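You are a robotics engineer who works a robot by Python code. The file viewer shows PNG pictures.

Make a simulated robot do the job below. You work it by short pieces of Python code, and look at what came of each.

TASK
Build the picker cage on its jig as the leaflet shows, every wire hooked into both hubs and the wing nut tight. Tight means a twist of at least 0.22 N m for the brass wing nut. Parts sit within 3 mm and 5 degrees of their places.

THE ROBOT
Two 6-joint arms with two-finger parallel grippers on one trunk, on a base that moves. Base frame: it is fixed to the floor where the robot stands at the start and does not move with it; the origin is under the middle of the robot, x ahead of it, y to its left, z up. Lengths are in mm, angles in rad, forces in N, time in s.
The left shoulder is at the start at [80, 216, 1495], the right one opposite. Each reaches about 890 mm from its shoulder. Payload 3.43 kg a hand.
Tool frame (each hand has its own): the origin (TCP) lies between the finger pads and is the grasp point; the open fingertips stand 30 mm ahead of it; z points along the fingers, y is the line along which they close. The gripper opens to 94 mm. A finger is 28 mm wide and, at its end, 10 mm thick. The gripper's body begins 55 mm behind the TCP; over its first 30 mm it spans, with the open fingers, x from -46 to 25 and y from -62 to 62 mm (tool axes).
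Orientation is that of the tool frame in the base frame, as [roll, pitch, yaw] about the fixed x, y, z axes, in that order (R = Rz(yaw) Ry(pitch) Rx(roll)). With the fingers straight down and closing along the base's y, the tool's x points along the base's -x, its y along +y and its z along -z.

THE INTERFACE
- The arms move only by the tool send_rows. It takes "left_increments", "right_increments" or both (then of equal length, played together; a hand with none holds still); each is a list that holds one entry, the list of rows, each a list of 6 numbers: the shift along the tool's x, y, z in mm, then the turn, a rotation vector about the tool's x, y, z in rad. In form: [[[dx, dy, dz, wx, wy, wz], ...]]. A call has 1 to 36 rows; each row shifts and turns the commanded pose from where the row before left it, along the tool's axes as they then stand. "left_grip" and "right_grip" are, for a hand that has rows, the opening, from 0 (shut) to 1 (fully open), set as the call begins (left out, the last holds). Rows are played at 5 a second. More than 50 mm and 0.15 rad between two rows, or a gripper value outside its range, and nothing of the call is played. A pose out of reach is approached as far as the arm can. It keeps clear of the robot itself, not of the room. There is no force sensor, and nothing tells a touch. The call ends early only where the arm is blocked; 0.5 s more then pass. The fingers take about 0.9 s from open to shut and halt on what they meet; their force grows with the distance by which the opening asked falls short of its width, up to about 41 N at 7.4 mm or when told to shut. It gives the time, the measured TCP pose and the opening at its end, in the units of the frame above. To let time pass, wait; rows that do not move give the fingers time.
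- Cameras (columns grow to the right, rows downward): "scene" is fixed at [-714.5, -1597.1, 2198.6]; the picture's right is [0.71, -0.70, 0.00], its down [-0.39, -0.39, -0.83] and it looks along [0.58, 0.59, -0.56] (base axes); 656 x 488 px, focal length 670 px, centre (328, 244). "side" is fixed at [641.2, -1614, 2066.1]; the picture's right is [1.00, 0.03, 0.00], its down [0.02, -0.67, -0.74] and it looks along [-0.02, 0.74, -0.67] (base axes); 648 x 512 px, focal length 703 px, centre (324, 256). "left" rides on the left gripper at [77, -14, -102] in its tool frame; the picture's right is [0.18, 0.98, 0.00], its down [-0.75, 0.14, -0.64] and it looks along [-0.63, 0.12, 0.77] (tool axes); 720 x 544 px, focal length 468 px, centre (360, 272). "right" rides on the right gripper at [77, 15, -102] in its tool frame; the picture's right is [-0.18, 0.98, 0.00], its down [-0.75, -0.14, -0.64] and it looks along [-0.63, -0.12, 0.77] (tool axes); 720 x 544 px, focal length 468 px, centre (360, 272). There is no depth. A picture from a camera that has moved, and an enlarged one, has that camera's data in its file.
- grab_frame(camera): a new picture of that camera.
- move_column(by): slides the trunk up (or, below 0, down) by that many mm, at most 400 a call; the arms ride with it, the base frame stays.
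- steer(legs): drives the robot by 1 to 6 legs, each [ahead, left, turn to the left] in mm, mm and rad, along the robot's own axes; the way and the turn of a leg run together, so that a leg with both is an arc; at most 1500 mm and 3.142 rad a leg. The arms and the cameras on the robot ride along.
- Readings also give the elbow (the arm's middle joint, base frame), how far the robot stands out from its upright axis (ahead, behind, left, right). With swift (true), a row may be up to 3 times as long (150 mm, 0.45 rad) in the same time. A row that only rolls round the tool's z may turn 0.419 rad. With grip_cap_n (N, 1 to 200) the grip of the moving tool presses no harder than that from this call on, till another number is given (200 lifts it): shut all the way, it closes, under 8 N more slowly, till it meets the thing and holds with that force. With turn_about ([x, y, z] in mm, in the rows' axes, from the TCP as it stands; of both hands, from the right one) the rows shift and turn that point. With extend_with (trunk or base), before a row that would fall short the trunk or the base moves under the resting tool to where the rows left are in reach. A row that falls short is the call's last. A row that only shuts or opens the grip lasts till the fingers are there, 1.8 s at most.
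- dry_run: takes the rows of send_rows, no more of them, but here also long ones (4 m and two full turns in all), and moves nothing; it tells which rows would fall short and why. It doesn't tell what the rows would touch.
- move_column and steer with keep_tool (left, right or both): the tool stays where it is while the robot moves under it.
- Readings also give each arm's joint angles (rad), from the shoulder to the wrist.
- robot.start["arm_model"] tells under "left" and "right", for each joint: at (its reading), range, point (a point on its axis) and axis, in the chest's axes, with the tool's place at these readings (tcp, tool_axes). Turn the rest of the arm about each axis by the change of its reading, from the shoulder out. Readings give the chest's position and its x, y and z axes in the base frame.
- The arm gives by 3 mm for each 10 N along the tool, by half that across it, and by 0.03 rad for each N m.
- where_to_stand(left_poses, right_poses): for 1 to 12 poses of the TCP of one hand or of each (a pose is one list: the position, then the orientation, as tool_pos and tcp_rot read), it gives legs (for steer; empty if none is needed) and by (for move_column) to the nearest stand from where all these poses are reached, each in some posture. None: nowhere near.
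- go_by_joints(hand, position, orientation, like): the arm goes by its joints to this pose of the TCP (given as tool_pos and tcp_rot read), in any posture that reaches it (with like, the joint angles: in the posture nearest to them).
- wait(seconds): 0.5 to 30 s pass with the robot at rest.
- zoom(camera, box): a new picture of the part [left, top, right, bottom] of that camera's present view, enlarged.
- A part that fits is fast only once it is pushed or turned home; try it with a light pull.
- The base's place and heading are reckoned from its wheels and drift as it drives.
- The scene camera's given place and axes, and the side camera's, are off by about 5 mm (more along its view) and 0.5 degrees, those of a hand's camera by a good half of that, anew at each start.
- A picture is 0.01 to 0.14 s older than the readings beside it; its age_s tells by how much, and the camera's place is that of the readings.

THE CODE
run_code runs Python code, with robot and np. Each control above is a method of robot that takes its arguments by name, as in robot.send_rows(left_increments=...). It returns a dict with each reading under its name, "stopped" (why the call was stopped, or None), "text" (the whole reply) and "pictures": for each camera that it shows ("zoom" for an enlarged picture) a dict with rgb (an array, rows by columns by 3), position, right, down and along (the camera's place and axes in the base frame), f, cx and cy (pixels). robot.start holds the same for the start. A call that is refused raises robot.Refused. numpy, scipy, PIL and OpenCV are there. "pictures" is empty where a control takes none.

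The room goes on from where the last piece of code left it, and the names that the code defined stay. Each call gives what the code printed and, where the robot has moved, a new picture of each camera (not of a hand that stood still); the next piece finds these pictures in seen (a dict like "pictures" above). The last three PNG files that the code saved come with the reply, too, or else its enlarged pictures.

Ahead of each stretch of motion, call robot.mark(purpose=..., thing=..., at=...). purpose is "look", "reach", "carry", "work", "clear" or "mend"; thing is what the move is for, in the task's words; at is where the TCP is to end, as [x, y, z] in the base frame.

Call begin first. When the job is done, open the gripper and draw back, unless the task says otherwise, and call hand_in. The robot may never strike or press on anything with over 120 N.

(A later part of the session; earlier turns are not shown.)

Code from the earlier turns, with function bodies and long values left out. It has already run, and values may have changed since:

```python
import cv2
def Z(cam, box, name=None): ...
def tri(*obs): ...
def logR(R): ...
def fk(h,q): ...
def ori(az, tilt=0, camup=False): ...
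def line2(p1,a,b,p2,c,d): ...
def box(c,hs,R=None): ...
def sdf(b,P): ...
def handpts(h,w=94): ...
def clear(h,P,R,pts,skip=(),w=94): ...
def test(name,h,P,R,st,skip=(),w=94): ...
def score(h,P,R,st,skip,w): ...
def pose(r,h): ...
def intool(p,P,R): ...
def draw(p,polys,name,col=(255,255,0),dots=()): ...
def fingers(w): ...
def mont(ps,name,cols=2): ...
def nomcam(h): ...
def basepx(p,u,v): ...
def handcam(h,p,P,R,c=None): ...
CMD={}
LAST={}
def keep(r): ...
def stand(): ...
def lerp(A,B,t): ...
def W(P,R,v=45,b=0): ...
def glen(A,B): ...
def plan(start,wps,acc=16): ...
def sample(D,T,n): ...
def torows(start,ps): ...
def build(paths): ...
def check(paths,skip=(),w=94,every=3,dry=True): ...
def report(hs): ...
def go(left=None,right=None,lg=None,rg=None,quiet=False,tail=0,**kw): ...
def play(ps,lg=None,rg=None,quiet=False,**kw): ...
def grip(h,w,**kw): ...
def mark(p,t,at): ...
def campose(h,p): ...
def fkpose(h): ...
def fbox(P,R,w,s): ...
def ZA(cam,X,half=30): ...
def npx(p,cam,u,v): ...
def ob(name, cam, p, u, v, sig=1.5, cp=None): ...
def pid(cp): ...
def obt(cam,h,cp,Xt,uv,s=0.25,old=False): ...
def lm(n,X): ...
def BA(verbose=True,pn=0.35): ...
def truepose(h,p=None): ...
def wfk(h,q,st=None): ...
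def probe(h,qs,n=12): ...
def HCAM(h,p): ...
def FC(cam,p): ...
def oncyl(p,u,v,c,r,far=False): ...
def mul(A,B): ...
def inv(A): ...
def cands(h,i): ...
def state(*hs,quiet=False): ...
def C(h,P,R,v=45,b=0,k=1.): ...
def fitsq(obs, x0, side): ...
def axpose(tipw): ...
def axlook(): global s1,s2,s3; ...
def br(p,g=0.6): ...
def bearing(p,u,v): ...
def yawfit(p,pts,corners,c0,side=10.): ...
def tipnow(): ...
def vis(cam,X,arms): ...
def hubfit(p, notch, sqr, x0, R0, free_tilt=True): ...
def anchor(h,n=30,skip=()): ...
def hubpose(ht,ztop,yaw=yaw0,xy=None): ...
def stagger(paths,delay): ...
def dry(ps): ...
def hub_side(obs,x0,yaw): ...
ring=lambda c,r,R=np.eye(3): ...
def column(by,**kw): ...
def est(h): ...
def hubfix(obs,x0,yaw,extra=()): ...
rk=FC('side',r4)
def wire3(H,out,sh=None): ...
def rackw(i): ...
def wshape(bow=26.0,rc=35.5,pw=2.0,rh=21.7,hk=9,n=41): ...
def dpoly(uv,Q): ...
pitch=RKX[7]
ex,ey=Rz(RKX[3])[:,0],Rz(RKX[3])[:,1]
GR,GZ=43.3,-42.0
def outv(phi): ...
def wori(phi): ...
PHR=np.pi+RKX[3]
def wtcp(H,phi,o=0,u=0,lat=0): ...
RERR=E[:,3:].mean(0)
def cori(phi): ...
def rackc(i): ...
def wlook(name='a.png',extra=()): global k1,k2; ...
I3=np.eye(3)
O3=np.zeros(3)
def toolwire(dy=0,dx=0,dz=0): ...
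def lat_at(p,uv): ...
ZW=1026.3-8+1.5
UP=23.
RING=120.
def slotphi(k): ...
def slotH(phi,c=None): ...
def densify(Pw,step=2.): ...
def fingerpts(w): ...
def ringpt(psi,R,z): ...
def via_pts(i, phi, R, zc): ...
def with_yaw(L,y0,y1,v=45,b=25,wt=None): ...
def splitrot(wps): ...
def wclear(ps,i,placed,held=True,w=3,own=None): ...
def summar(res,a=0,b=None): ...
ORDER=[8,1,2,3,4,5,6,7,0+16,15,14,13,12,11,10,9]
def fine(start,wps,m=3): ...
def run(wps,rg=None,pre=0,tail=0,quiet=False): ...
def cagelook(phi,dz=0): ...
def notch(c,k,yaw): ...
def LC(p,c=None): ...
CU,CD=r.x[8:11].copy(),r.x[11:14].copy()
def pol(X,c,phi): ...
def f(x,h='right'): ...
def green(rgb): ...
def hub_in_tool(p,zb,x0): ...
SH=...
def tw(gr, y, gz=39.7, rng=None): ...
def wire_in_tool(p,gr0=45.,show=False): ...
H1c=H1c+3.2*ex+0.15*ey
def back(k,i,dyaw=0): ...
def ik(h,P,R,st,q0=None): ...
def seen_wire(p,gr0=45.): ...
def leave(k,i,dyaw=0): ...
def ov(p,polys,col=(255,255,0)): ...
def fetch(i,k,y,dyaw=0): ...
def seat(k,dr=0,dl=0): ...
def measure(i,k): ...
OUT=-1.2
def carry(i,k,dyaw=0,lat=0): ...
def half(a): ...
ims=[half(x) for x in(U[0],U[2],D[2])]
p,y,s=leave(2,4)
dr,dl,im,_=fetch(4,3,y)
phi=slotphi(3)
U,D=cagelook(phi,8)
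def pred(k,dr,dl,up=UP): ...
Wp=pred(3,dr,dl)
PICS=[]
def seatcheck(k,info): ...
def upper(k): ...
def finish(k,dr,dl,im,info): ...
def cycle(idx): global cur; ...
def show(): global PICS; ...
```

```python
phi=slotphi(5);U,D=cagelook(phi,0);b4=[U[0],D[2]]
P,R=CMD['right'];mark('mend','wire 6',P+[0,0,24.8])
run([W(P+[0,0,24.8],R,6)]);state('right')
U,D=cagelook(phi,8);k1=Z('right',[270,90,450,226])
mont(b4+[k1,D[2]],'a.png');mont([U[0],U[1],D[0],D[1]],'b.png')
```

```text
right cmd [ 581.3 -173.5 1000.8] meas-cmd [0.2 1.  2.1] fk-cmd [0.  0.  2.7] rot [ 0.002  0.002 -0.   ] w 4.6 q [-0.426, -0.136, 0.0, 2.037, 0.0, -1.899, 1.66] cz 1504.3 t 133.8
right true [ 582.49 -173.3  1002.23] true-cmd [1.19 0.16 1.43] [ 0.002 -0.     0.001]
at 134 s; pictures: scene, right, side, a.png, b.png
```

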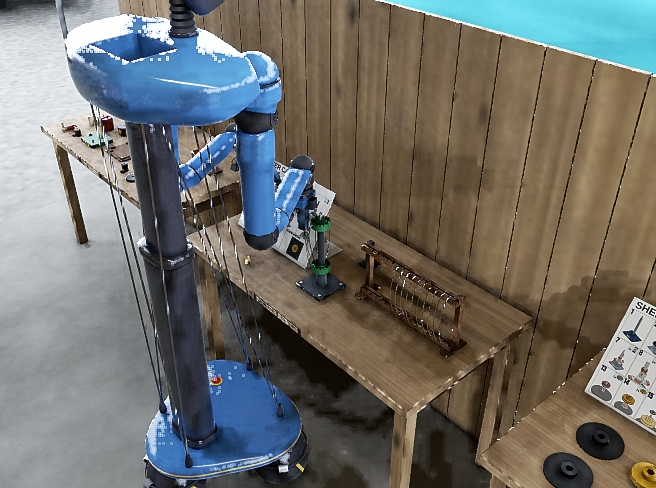

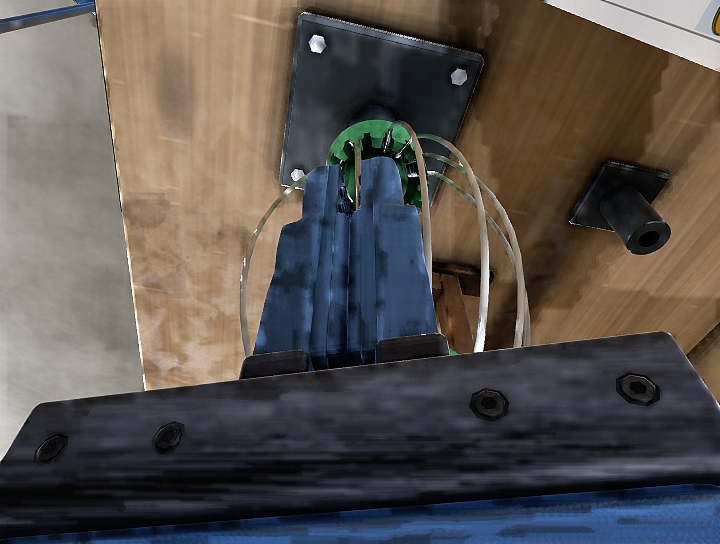

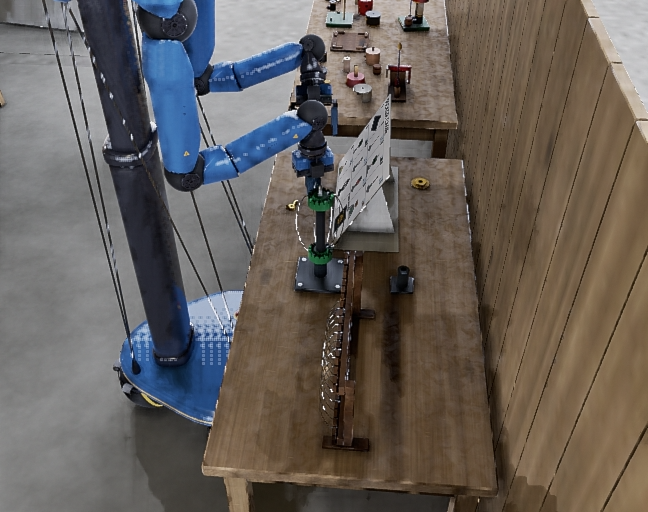

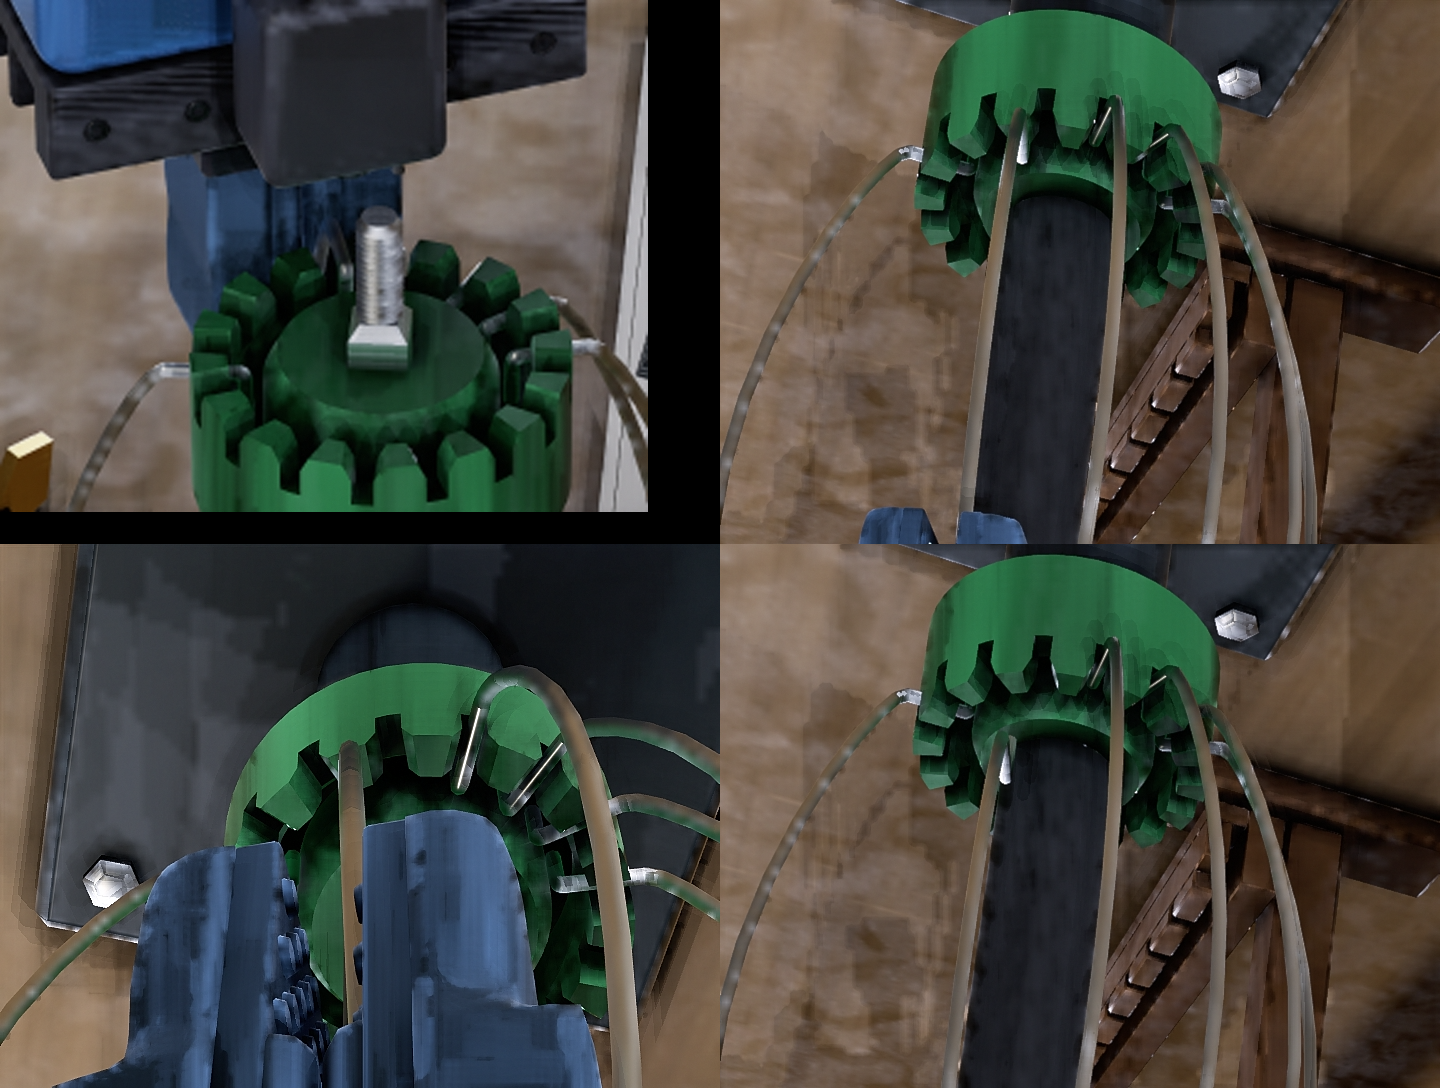

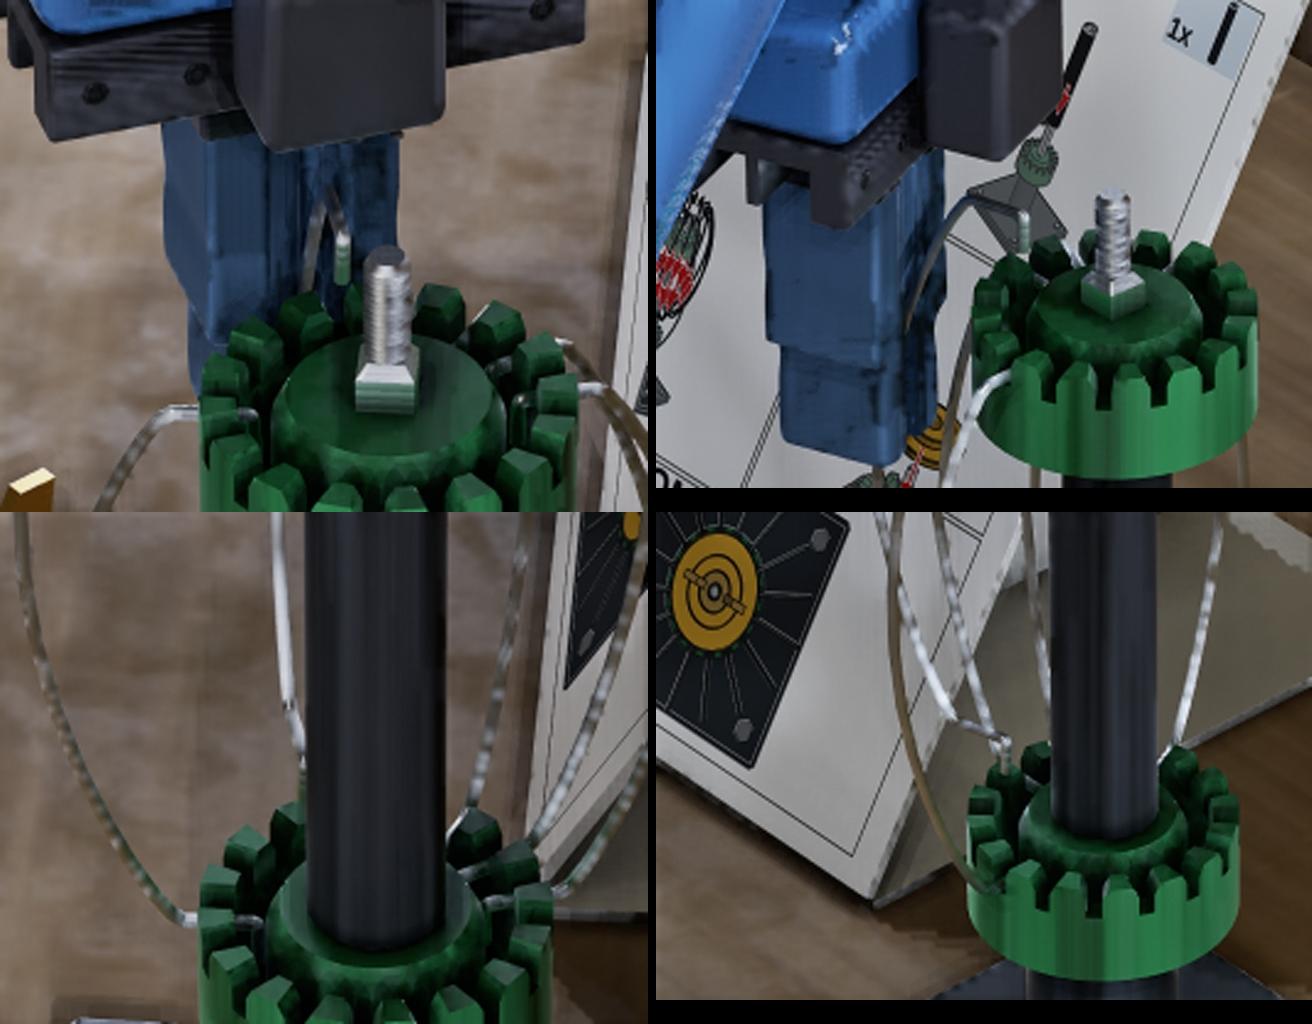

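```python
import inspect
print(np.round(SH,1) if len(SH)<80 else np.round(SH[::4],1), RERR)
phi=slotphi(5)
fs=[FC('side',U[0]),FC('scene',U[1]),FC('side',D[0]),FC('scene',D[1])]; lU,lD=LC(U[2]),LC(D[2])
for nm,obs,c in [('U hook end',[(fs[0],342,282),(fs[1],367,251)],CU),('U hook corner',[(fs[0],342,241),(fs[1],367,215)],CU),('U outer',[(fs[0],326,194),(fs[1],316,198)],CU),
 ('D outer',[(fs[2],290,194),(fs[3],294,203),(lD,281,194)],CD),('D hook corner',[(fs[2],303,244),(fs[3],349,226),(lD,286,236)],CD)]:
    X,r=tri(*obs);print(nm,pol(X,c,phi),r)
```

```text
[[  21.7   -9. ]
 [  21.7    0. ]
 [  36.    -0. ]
 [  38.6   -4.4]
 [  41.1   -8.8]
 [  43.4  -13.2]
 [  45.6  -17.6]
 [  47.6  -22. ]
 [  49.5  -26.4]
 [  51.2  -30.8]
 [  52.8  -35.2]
 [  54.2  -39.6]
 [  55.5  -44. ]
 [  56.7  -48.4]
 [  57.7  -52.8]
 [  58.6  -57.2]
 [  59.3  -61.6]
 [  59.9  -66. ]
 [  60.4  -70.4]
 [  60.8  -74.8]
 [  61.   -79.2]
 [  61.2  -83.6]
 [  61.2  -88. ]
 [  61.2  -92.4]
 [  61.   -96.8]
 [  60.8 -101.2]
 [  60.4 -105.6]
 [  59.9 -110. ]
 [  59.3 -114.4]
 [  58.6 -118.8]
 [  57.7 -123.2]
 [  56.7 -127.6]
 [  55.5 -132. ]
 [  54.2 -136.4]
 [  52.8 -140.8]
 [  51.2 -145.2]
 [  49.5 -149.6]
 [  47.6 -154. ]
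 [  45.6 -158.4]
 [  43.4 -162.8]
 [  41.1 -167.2]
 [  38.6 -171.6]
 [  36.  -176. ]
 [  21.7 -176. ]
 [  21.7 -185. ]] [0.001 0.002 0.   ]
U hook end [21.82  0.68 14.62] [0.12, 0.12]
U hook corner [21.58  0.66 23.69] [0.45, 0.45]
U outer [35.08 -0.8  23.77] [0.43, 0.43]
D outer [36.79  3.89 24.9 ] [0.41, 0.44, 0.22]
D hook corner [22.12  5.61 24.45] [0.48, 0.49, 0.27]
at 134 s; pictures: none, as the robot has not moved
```

```python
def wpt(c,phi,r,l,h): return c+r*outv(phi)+l*outv(phi+np.pi/2)+[0,0,h-6.5]
meas=np.array([wpt(CU,phi,21.82,.68,14.62),wpt(CU,phi,21.58,.66,23.69),wpt(CU,phi,35.08,-.8,23.77),wpt(CD,phi,36.79,3.89,24.9),wpt(CD,phi,22.12,5.61,24.45)])
want=np.array([wpt(CU,phi,21.9,0,14.6),wpt(CU,phi,21.9,0,23.6),wpt(CU,phi,36.0,0,23.6),wpt(CD,phi,36.0,0,24.4),wpt(CD,phi,21.9,0,24.4)])
def kabsch(A,B):
    a,b=A.mean(0),B.mean(0);U_,s_,Vt=np.linalg.svd((A-a).T@(B-b));d=np.sign(np.linalg.det(Vt.T@U_.T));R=Vt.T@np.diag([1,1,d])@U_.T;return R,b-R@a
Rk,tk=kabsch(meas,want);print(np.degrees(logR(Rk)),np.round(meas@Rk.T+tk-want,2))
P,R=CMD['right'];P2,R2=Rk@P+tk,Rk@R;print(P,P2,np.round(R,3))
mark('mend','wire 6',P2)
run([W(P2,R2,5)],quiet=True);state('right')
U,D=cagelook(phi,22);fs=[FC('side',U[0]),FC('scene',U[1]),FC('side',D[0]),FC('scene',D[1])]; lU,lD=LC(U[2]),LC(D[2])
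pw=pred(5,0,0,23.8)
mont([ov(c,[pw]) for c in (fs[0],fs[1],fs[2],fs[3])],'a.png',2);mont([ov(lU,[pw]),ov(lD,[pw])],'b.png',2)
```

```text
[ 0.316 -1.624  6.121] [[ 0.03  0.36 -0.1 ]
 [-0.11  0.09 -0.03]
 [ 0.07 -0.4   0.01]
 [-0.04  0.32  0.27]
 [ 0.05 -0.36 -0.15]]
[ 581.291 -173.458 1000.802] [ 578.367 -174.078 1000.528] [[-0.33   0.944  0.002]
 [ 0.944  0.33  -0.001]
 [-0.002  0.002 -1.   ]]
right true [ 579.   -173.24 1002.67] true-cmd [0.63 0.84 2.14] [0.003 0.    0.002]
at 135 s; pictures: scene, right, side, a.png, b.png
```

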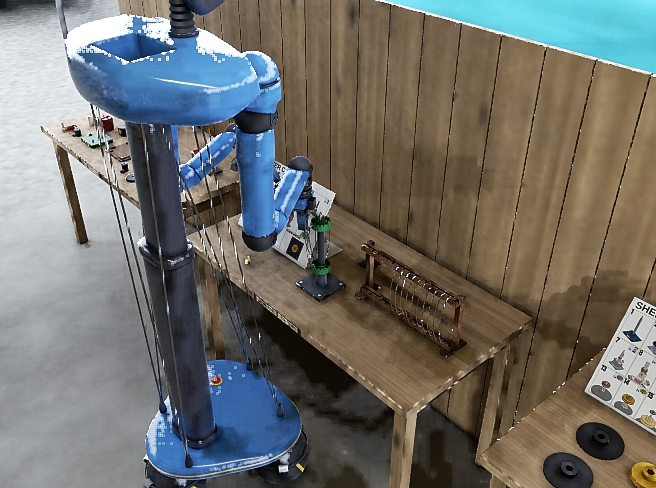

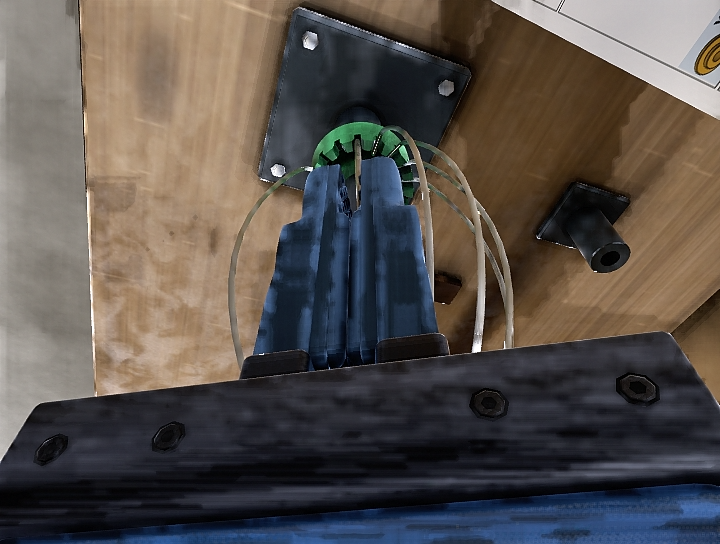

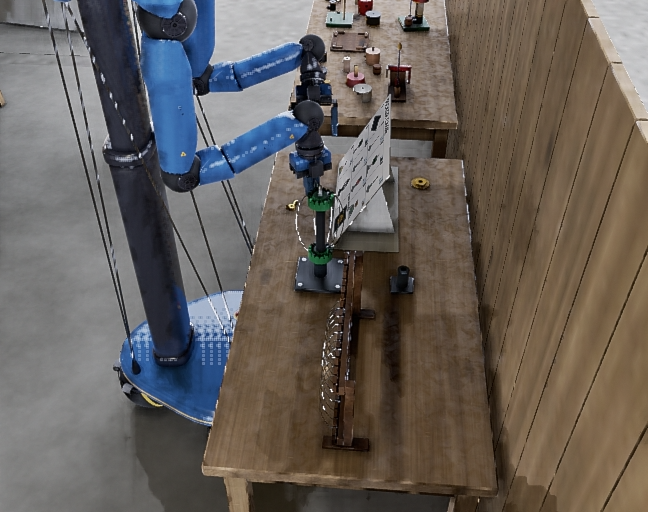

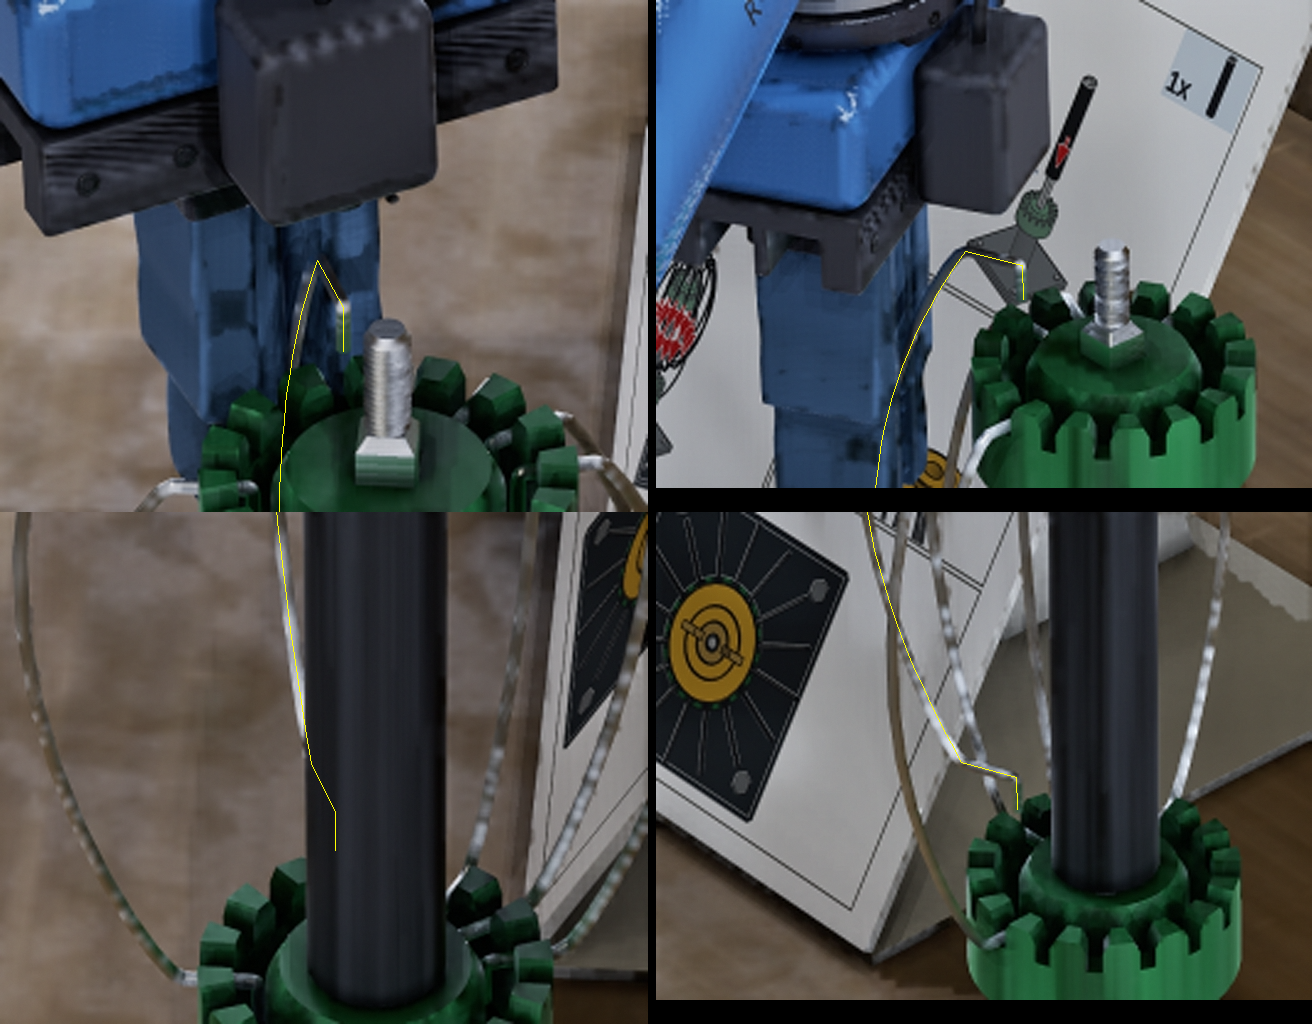

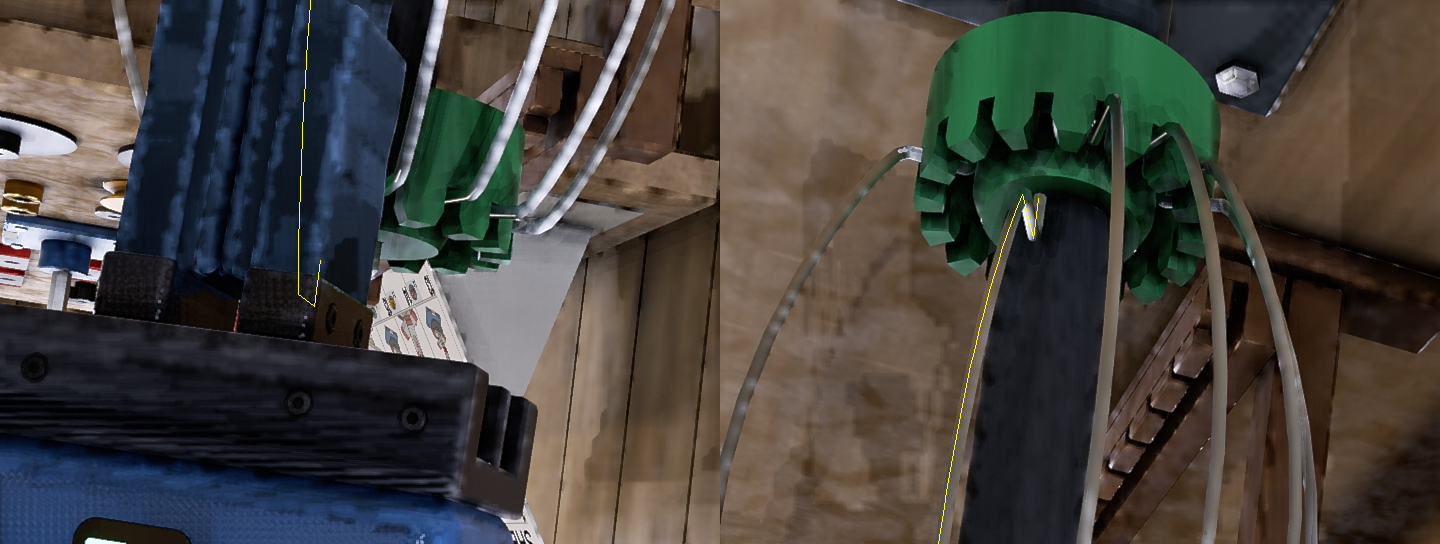

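```python
mark('mend','wire 6',CMD['right'][0]+[0,0,-24.8])
seat(5,0,0)
U,D=cagelook(phi,0);fs=[FC('side',U[0]),FC('scene',U[1]),FC('side',D[0]),FC('scene',D[1])]; lU,lD=LC(U[2]),LC(D[2])
pw=pred(5,0,0,0)
mont([ov(c,[pw]) for c in (fs[0],fs[1],fs[2],fs[3])],'a.png',2);mont([ov(lD,[pw]),Z('right',[270,90,450,226])],'b.png',2)
```

```text
seated; dz 2.7
at 136 s; pictures: scene, right, side, a.png, b.png
```

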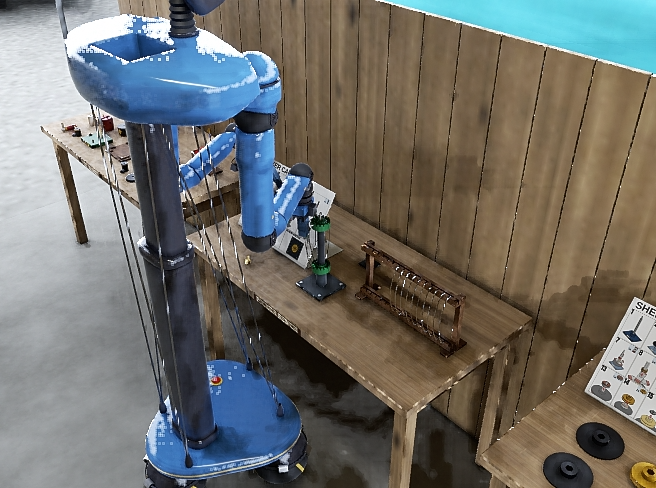

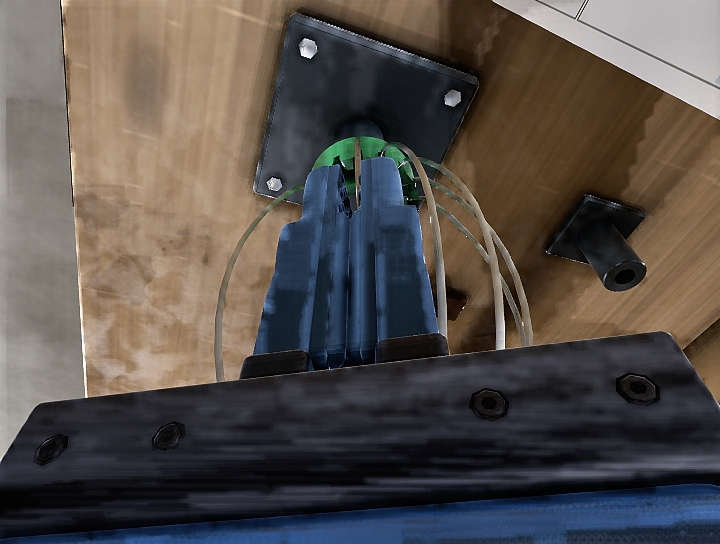

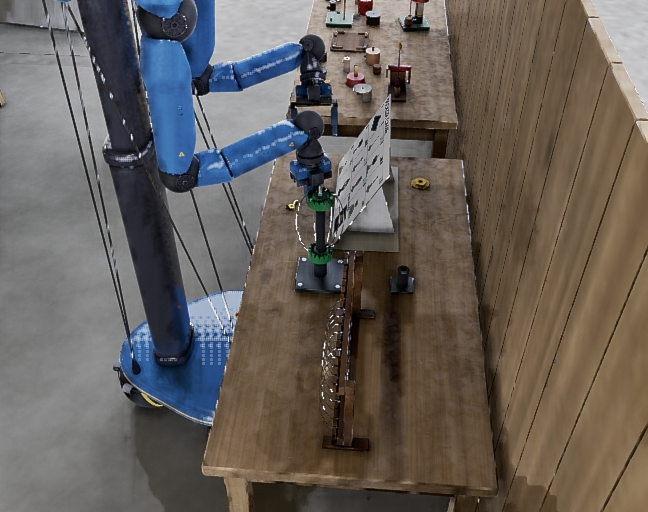

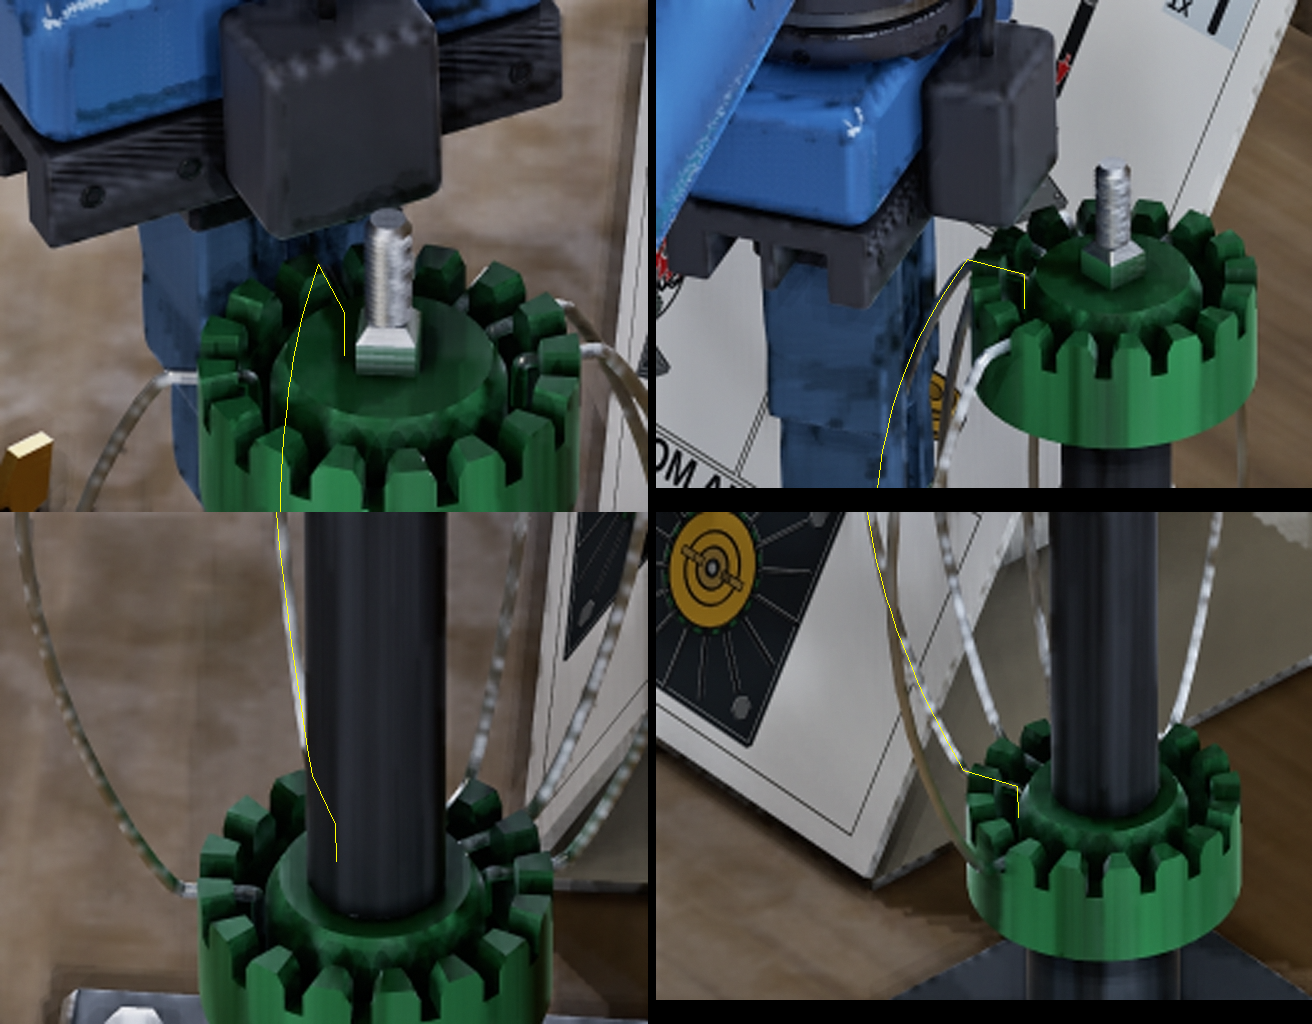

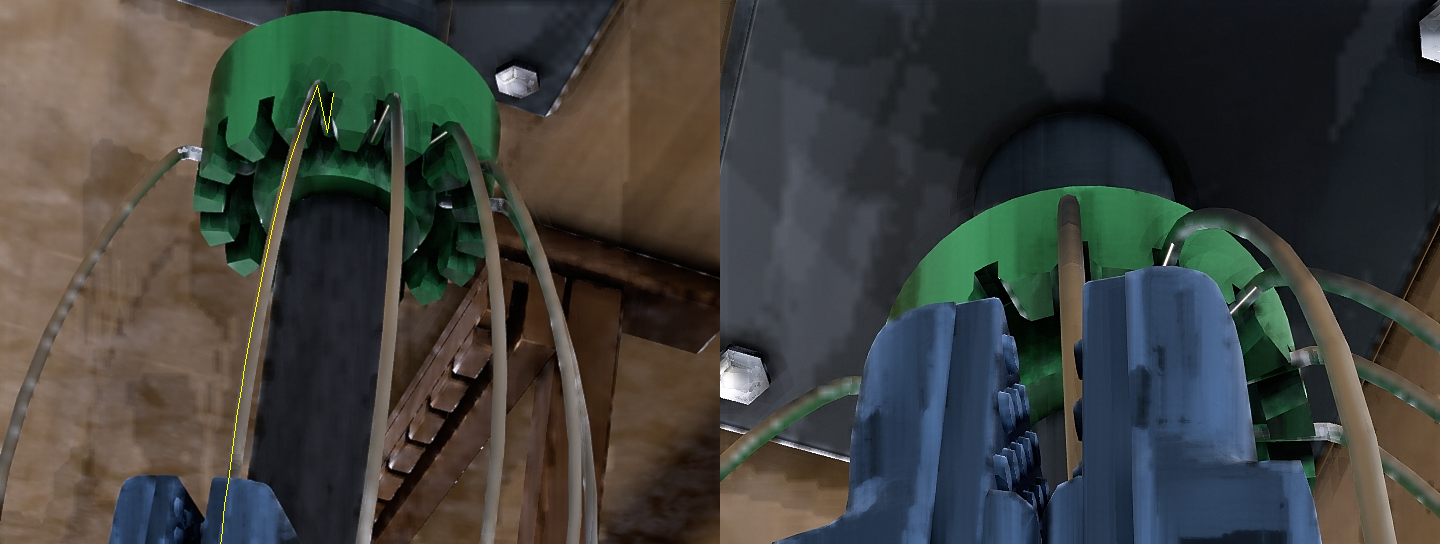

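```python
print(pitch,H1c,np.degrees(PHR),ey,back.real)
ims=[]
for cam,h in(('side',50),('scene',50)):
    X=rackc(10)+20*outv(PHR)+[0,0,-50];p=FC(cam,ZA(cam,X,h));ims+=[p['rgb'],ov(p,[wire3(rackc(i),outv(PHR),SH) for i in (7,9,11,13,15)])]
mont(ims,'a.png',2)
```

```text
23.033684300834857 [ 672.771 -395.826  957.776] 176.6537244488294 [0.058 0.998 0.   ] True
at 136 s; pictures: a.png
```

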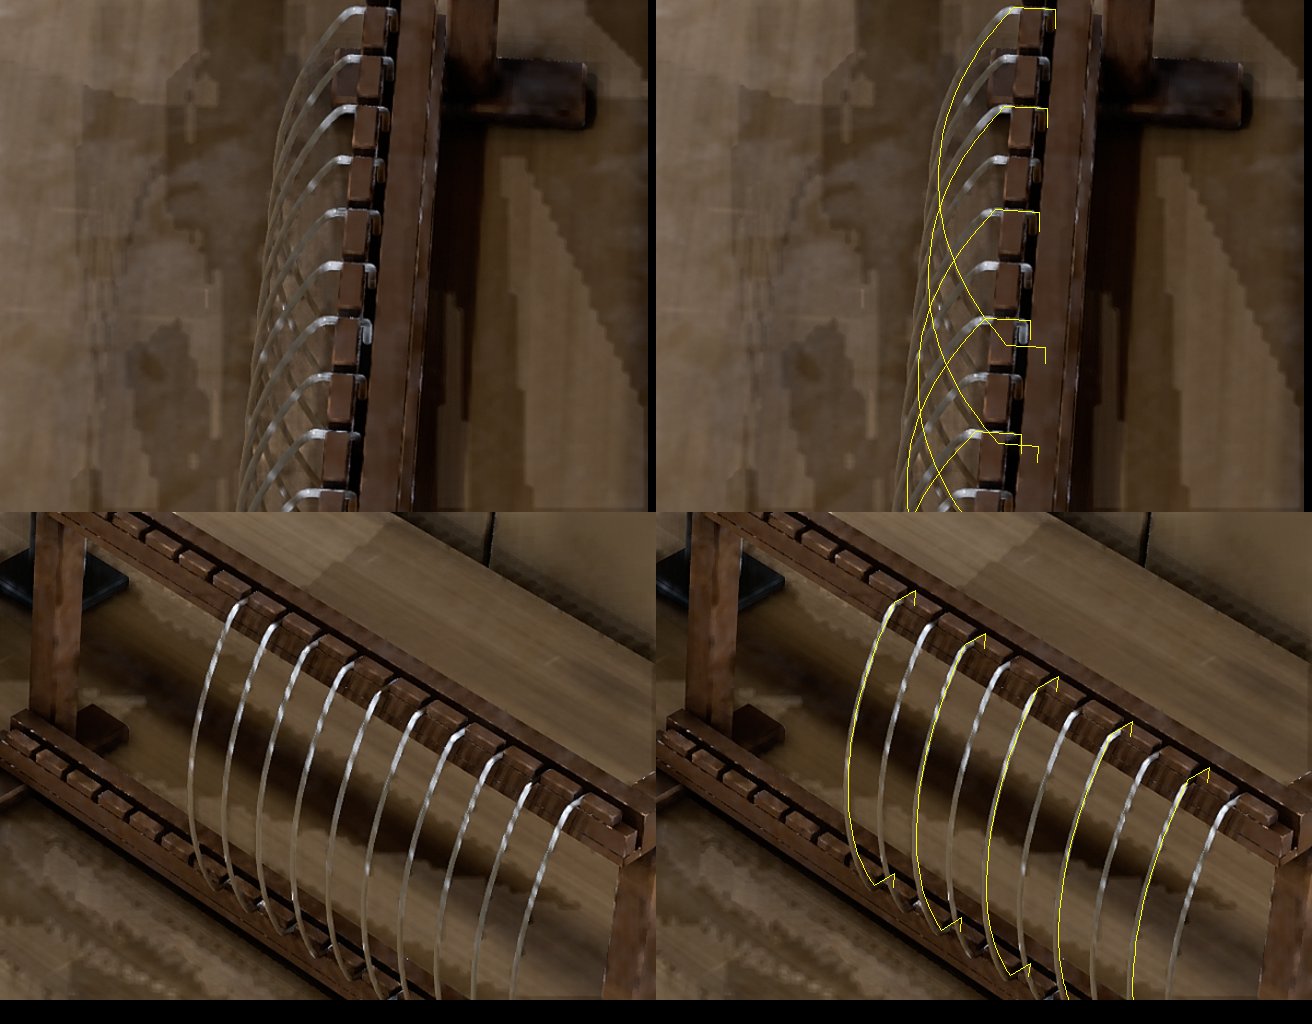

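```python
def finish(k,dr,dl,im,info):
    assert abs(dr)<3.6 and abs(dl)<3.2 and info[1]>0.5 and info[4]>0.5 and abs(info[3])<=1.2 and LAST['right_grip_width']>0.6,'look first'
    seat(k,dr,dl);ok,p=seatcheck(k,info);PICS.extend([half(im),half(p),half(upper(k)[0])]);assert ok,'seat doubtful'
def cycle(idx):
    global cur,rk
    kprev,k,i=ORDER[idx-1],ORDER[idx],idx+1
    p,y,s=leave(kprev,i);state('right',quiet=True);e=est('right');print('  arm err (tool axes)',np.round((e[0]-CMD['right'][0])@CMD['right'][1],2));rk=(p,y,s)
    if not(s>1.35 and abs(y)<=0.85):
        PICS.append(ov(handcam('right',p,O3,I3),[tw(44,0)[25:]+[0,y,0]]));raise AssertionError('rack')
    cur=fetch(i,k,y)
    try: finish(k,*cur)
    except AssertionError:
        PICS.append(cur[2]);raise
PICS=[]
try: cycle(6)
finally: show()
```

```text
wire 7 lateral -0.4 score 2.6 w 9.6
  arm err (tool axes) [ 1.17  0.37 -0.8 ]
wire 7 slot 6 w 5.1 hub [-66.17  -0.44] 0.86 wire 43.9 -0.6 0.75 -> move out -0.47, tool y 0.16
  seated; dz 2.2
  check hub [-65.8  -1. ] 0.74 wire 44.3 -0.75 rel 0.3 -0.3
at 148 s; pictures: scene, right, side, a.png
```

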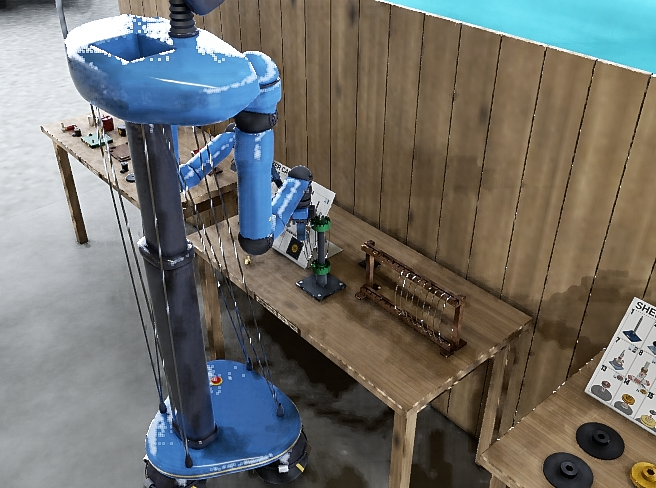

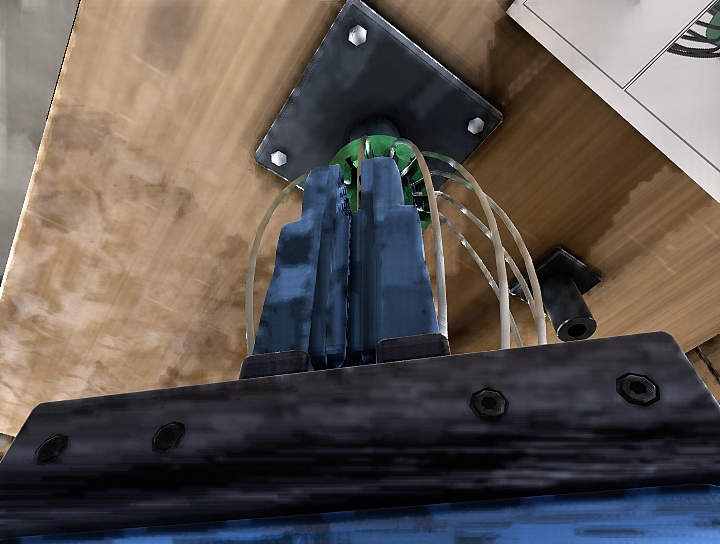

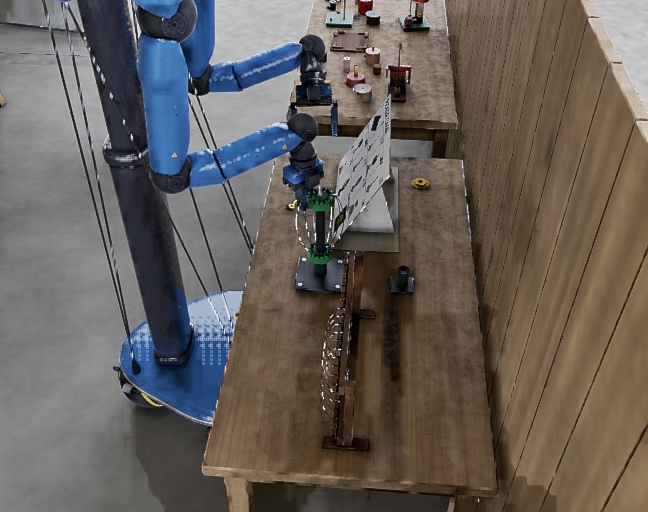

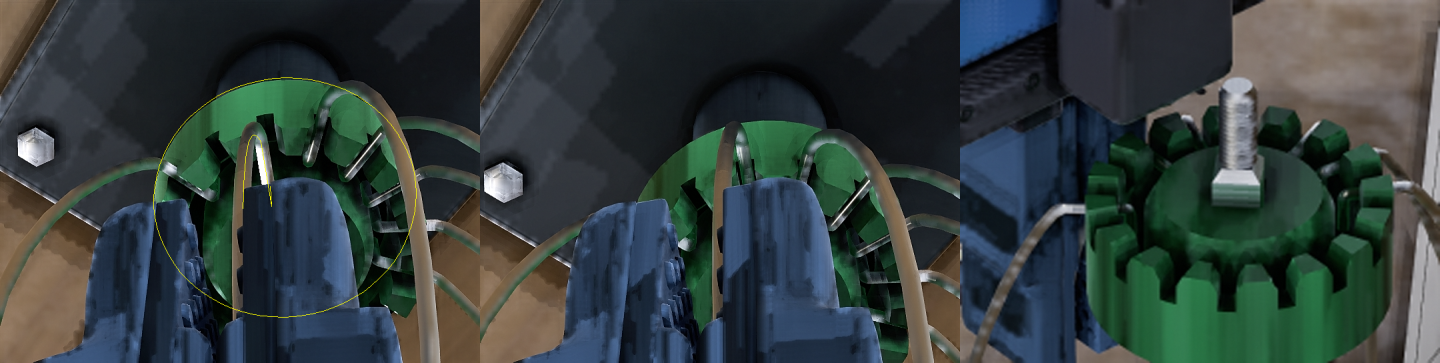

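```python
try: cycle(7)
finally: show()
```

```text
wire 8 lateral 0.1 score 2.78 w 10.1
  arm err (tool axes) [ 0.99  0.26 -1.44]
wire 8 slot 7 w 0.9 hub [-65.41   0.86] 0.91 wire 46.1 -0.15 0.63 -> move out 2.49, tool y 1.01
  seated; dz 12.1
  check hub [-60.1  -2.3] 0.77 wire 45.3 -1.95 rel 7.0 -0.3
Traceback (most recent call last):
  File "code102", line 1, in <module>
    try: cycle(7)
         ~~~~~^^^
  File "code101", line 11, in cycle
    try: finish(k,*cur)
         ~~~~~~^^^^^^^^
  File "code101", line 3, in finish
    seat(k,dr,dl);ok,p=seatcheck(k,info);PICS.extend([half(im),half(p),half(upper(k)[0])]);assert ok,'seat doubtful'
                                                                                                  ^^
AssertionError: seat doubtful
at 160 s; pictures: scene, right, side
```

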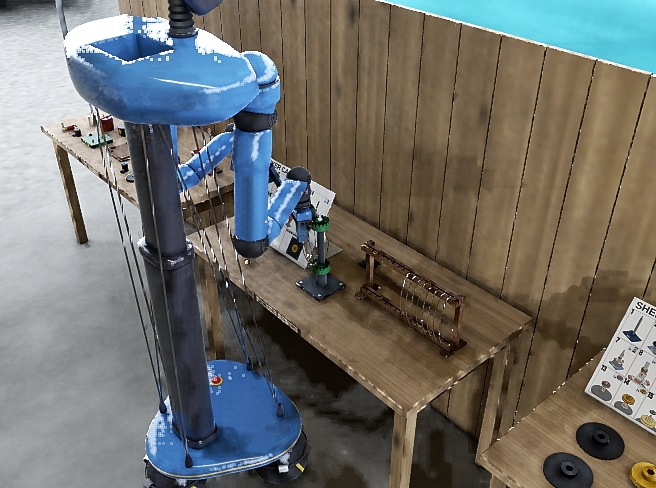

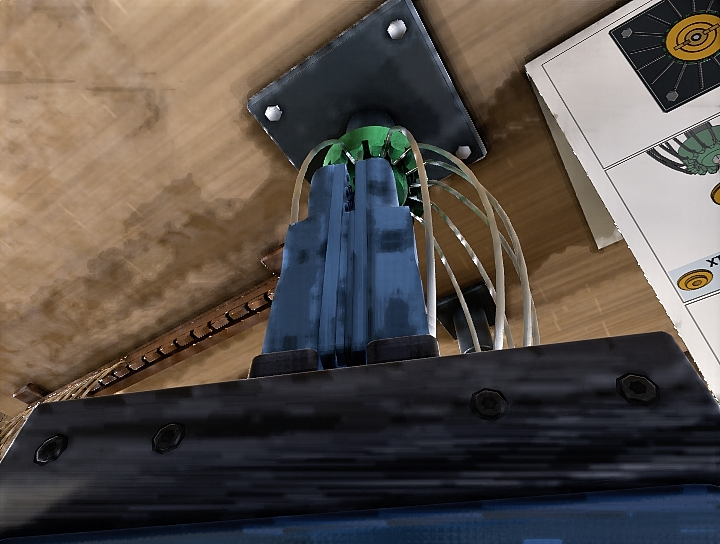

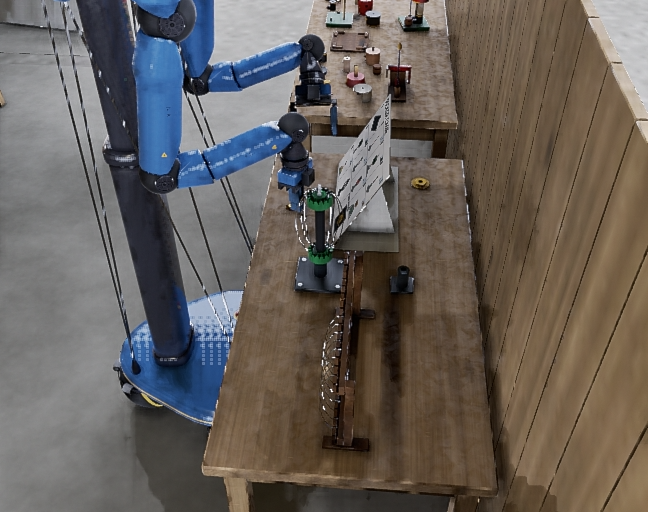

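```python
phi=slotphi(7);print(CMD['right'][0],LAST['right_grip_width']);state('right')
U,D=cagelook(phi,8);fs=[FC('side',U[0]),FC('scene',U[1]),FC('side',D[0]),FC('scene',D[1])]; lU,lD=LC(U[2]),LC(D[2])
mont(fs,'b.png',2);mont([lU,lD,Z('right',[270,90,450,226]),cur[2]],'c.png',2)
```

```text
[ 541.034 -206.301  975.995] 1.4
right true [ 541.65 -204.78  987.67] true-cmd [ 0.61  1.52 11.67] [-0.002 -0.015 -0.002]
at 160 s; pictures: b.png, c.png
```

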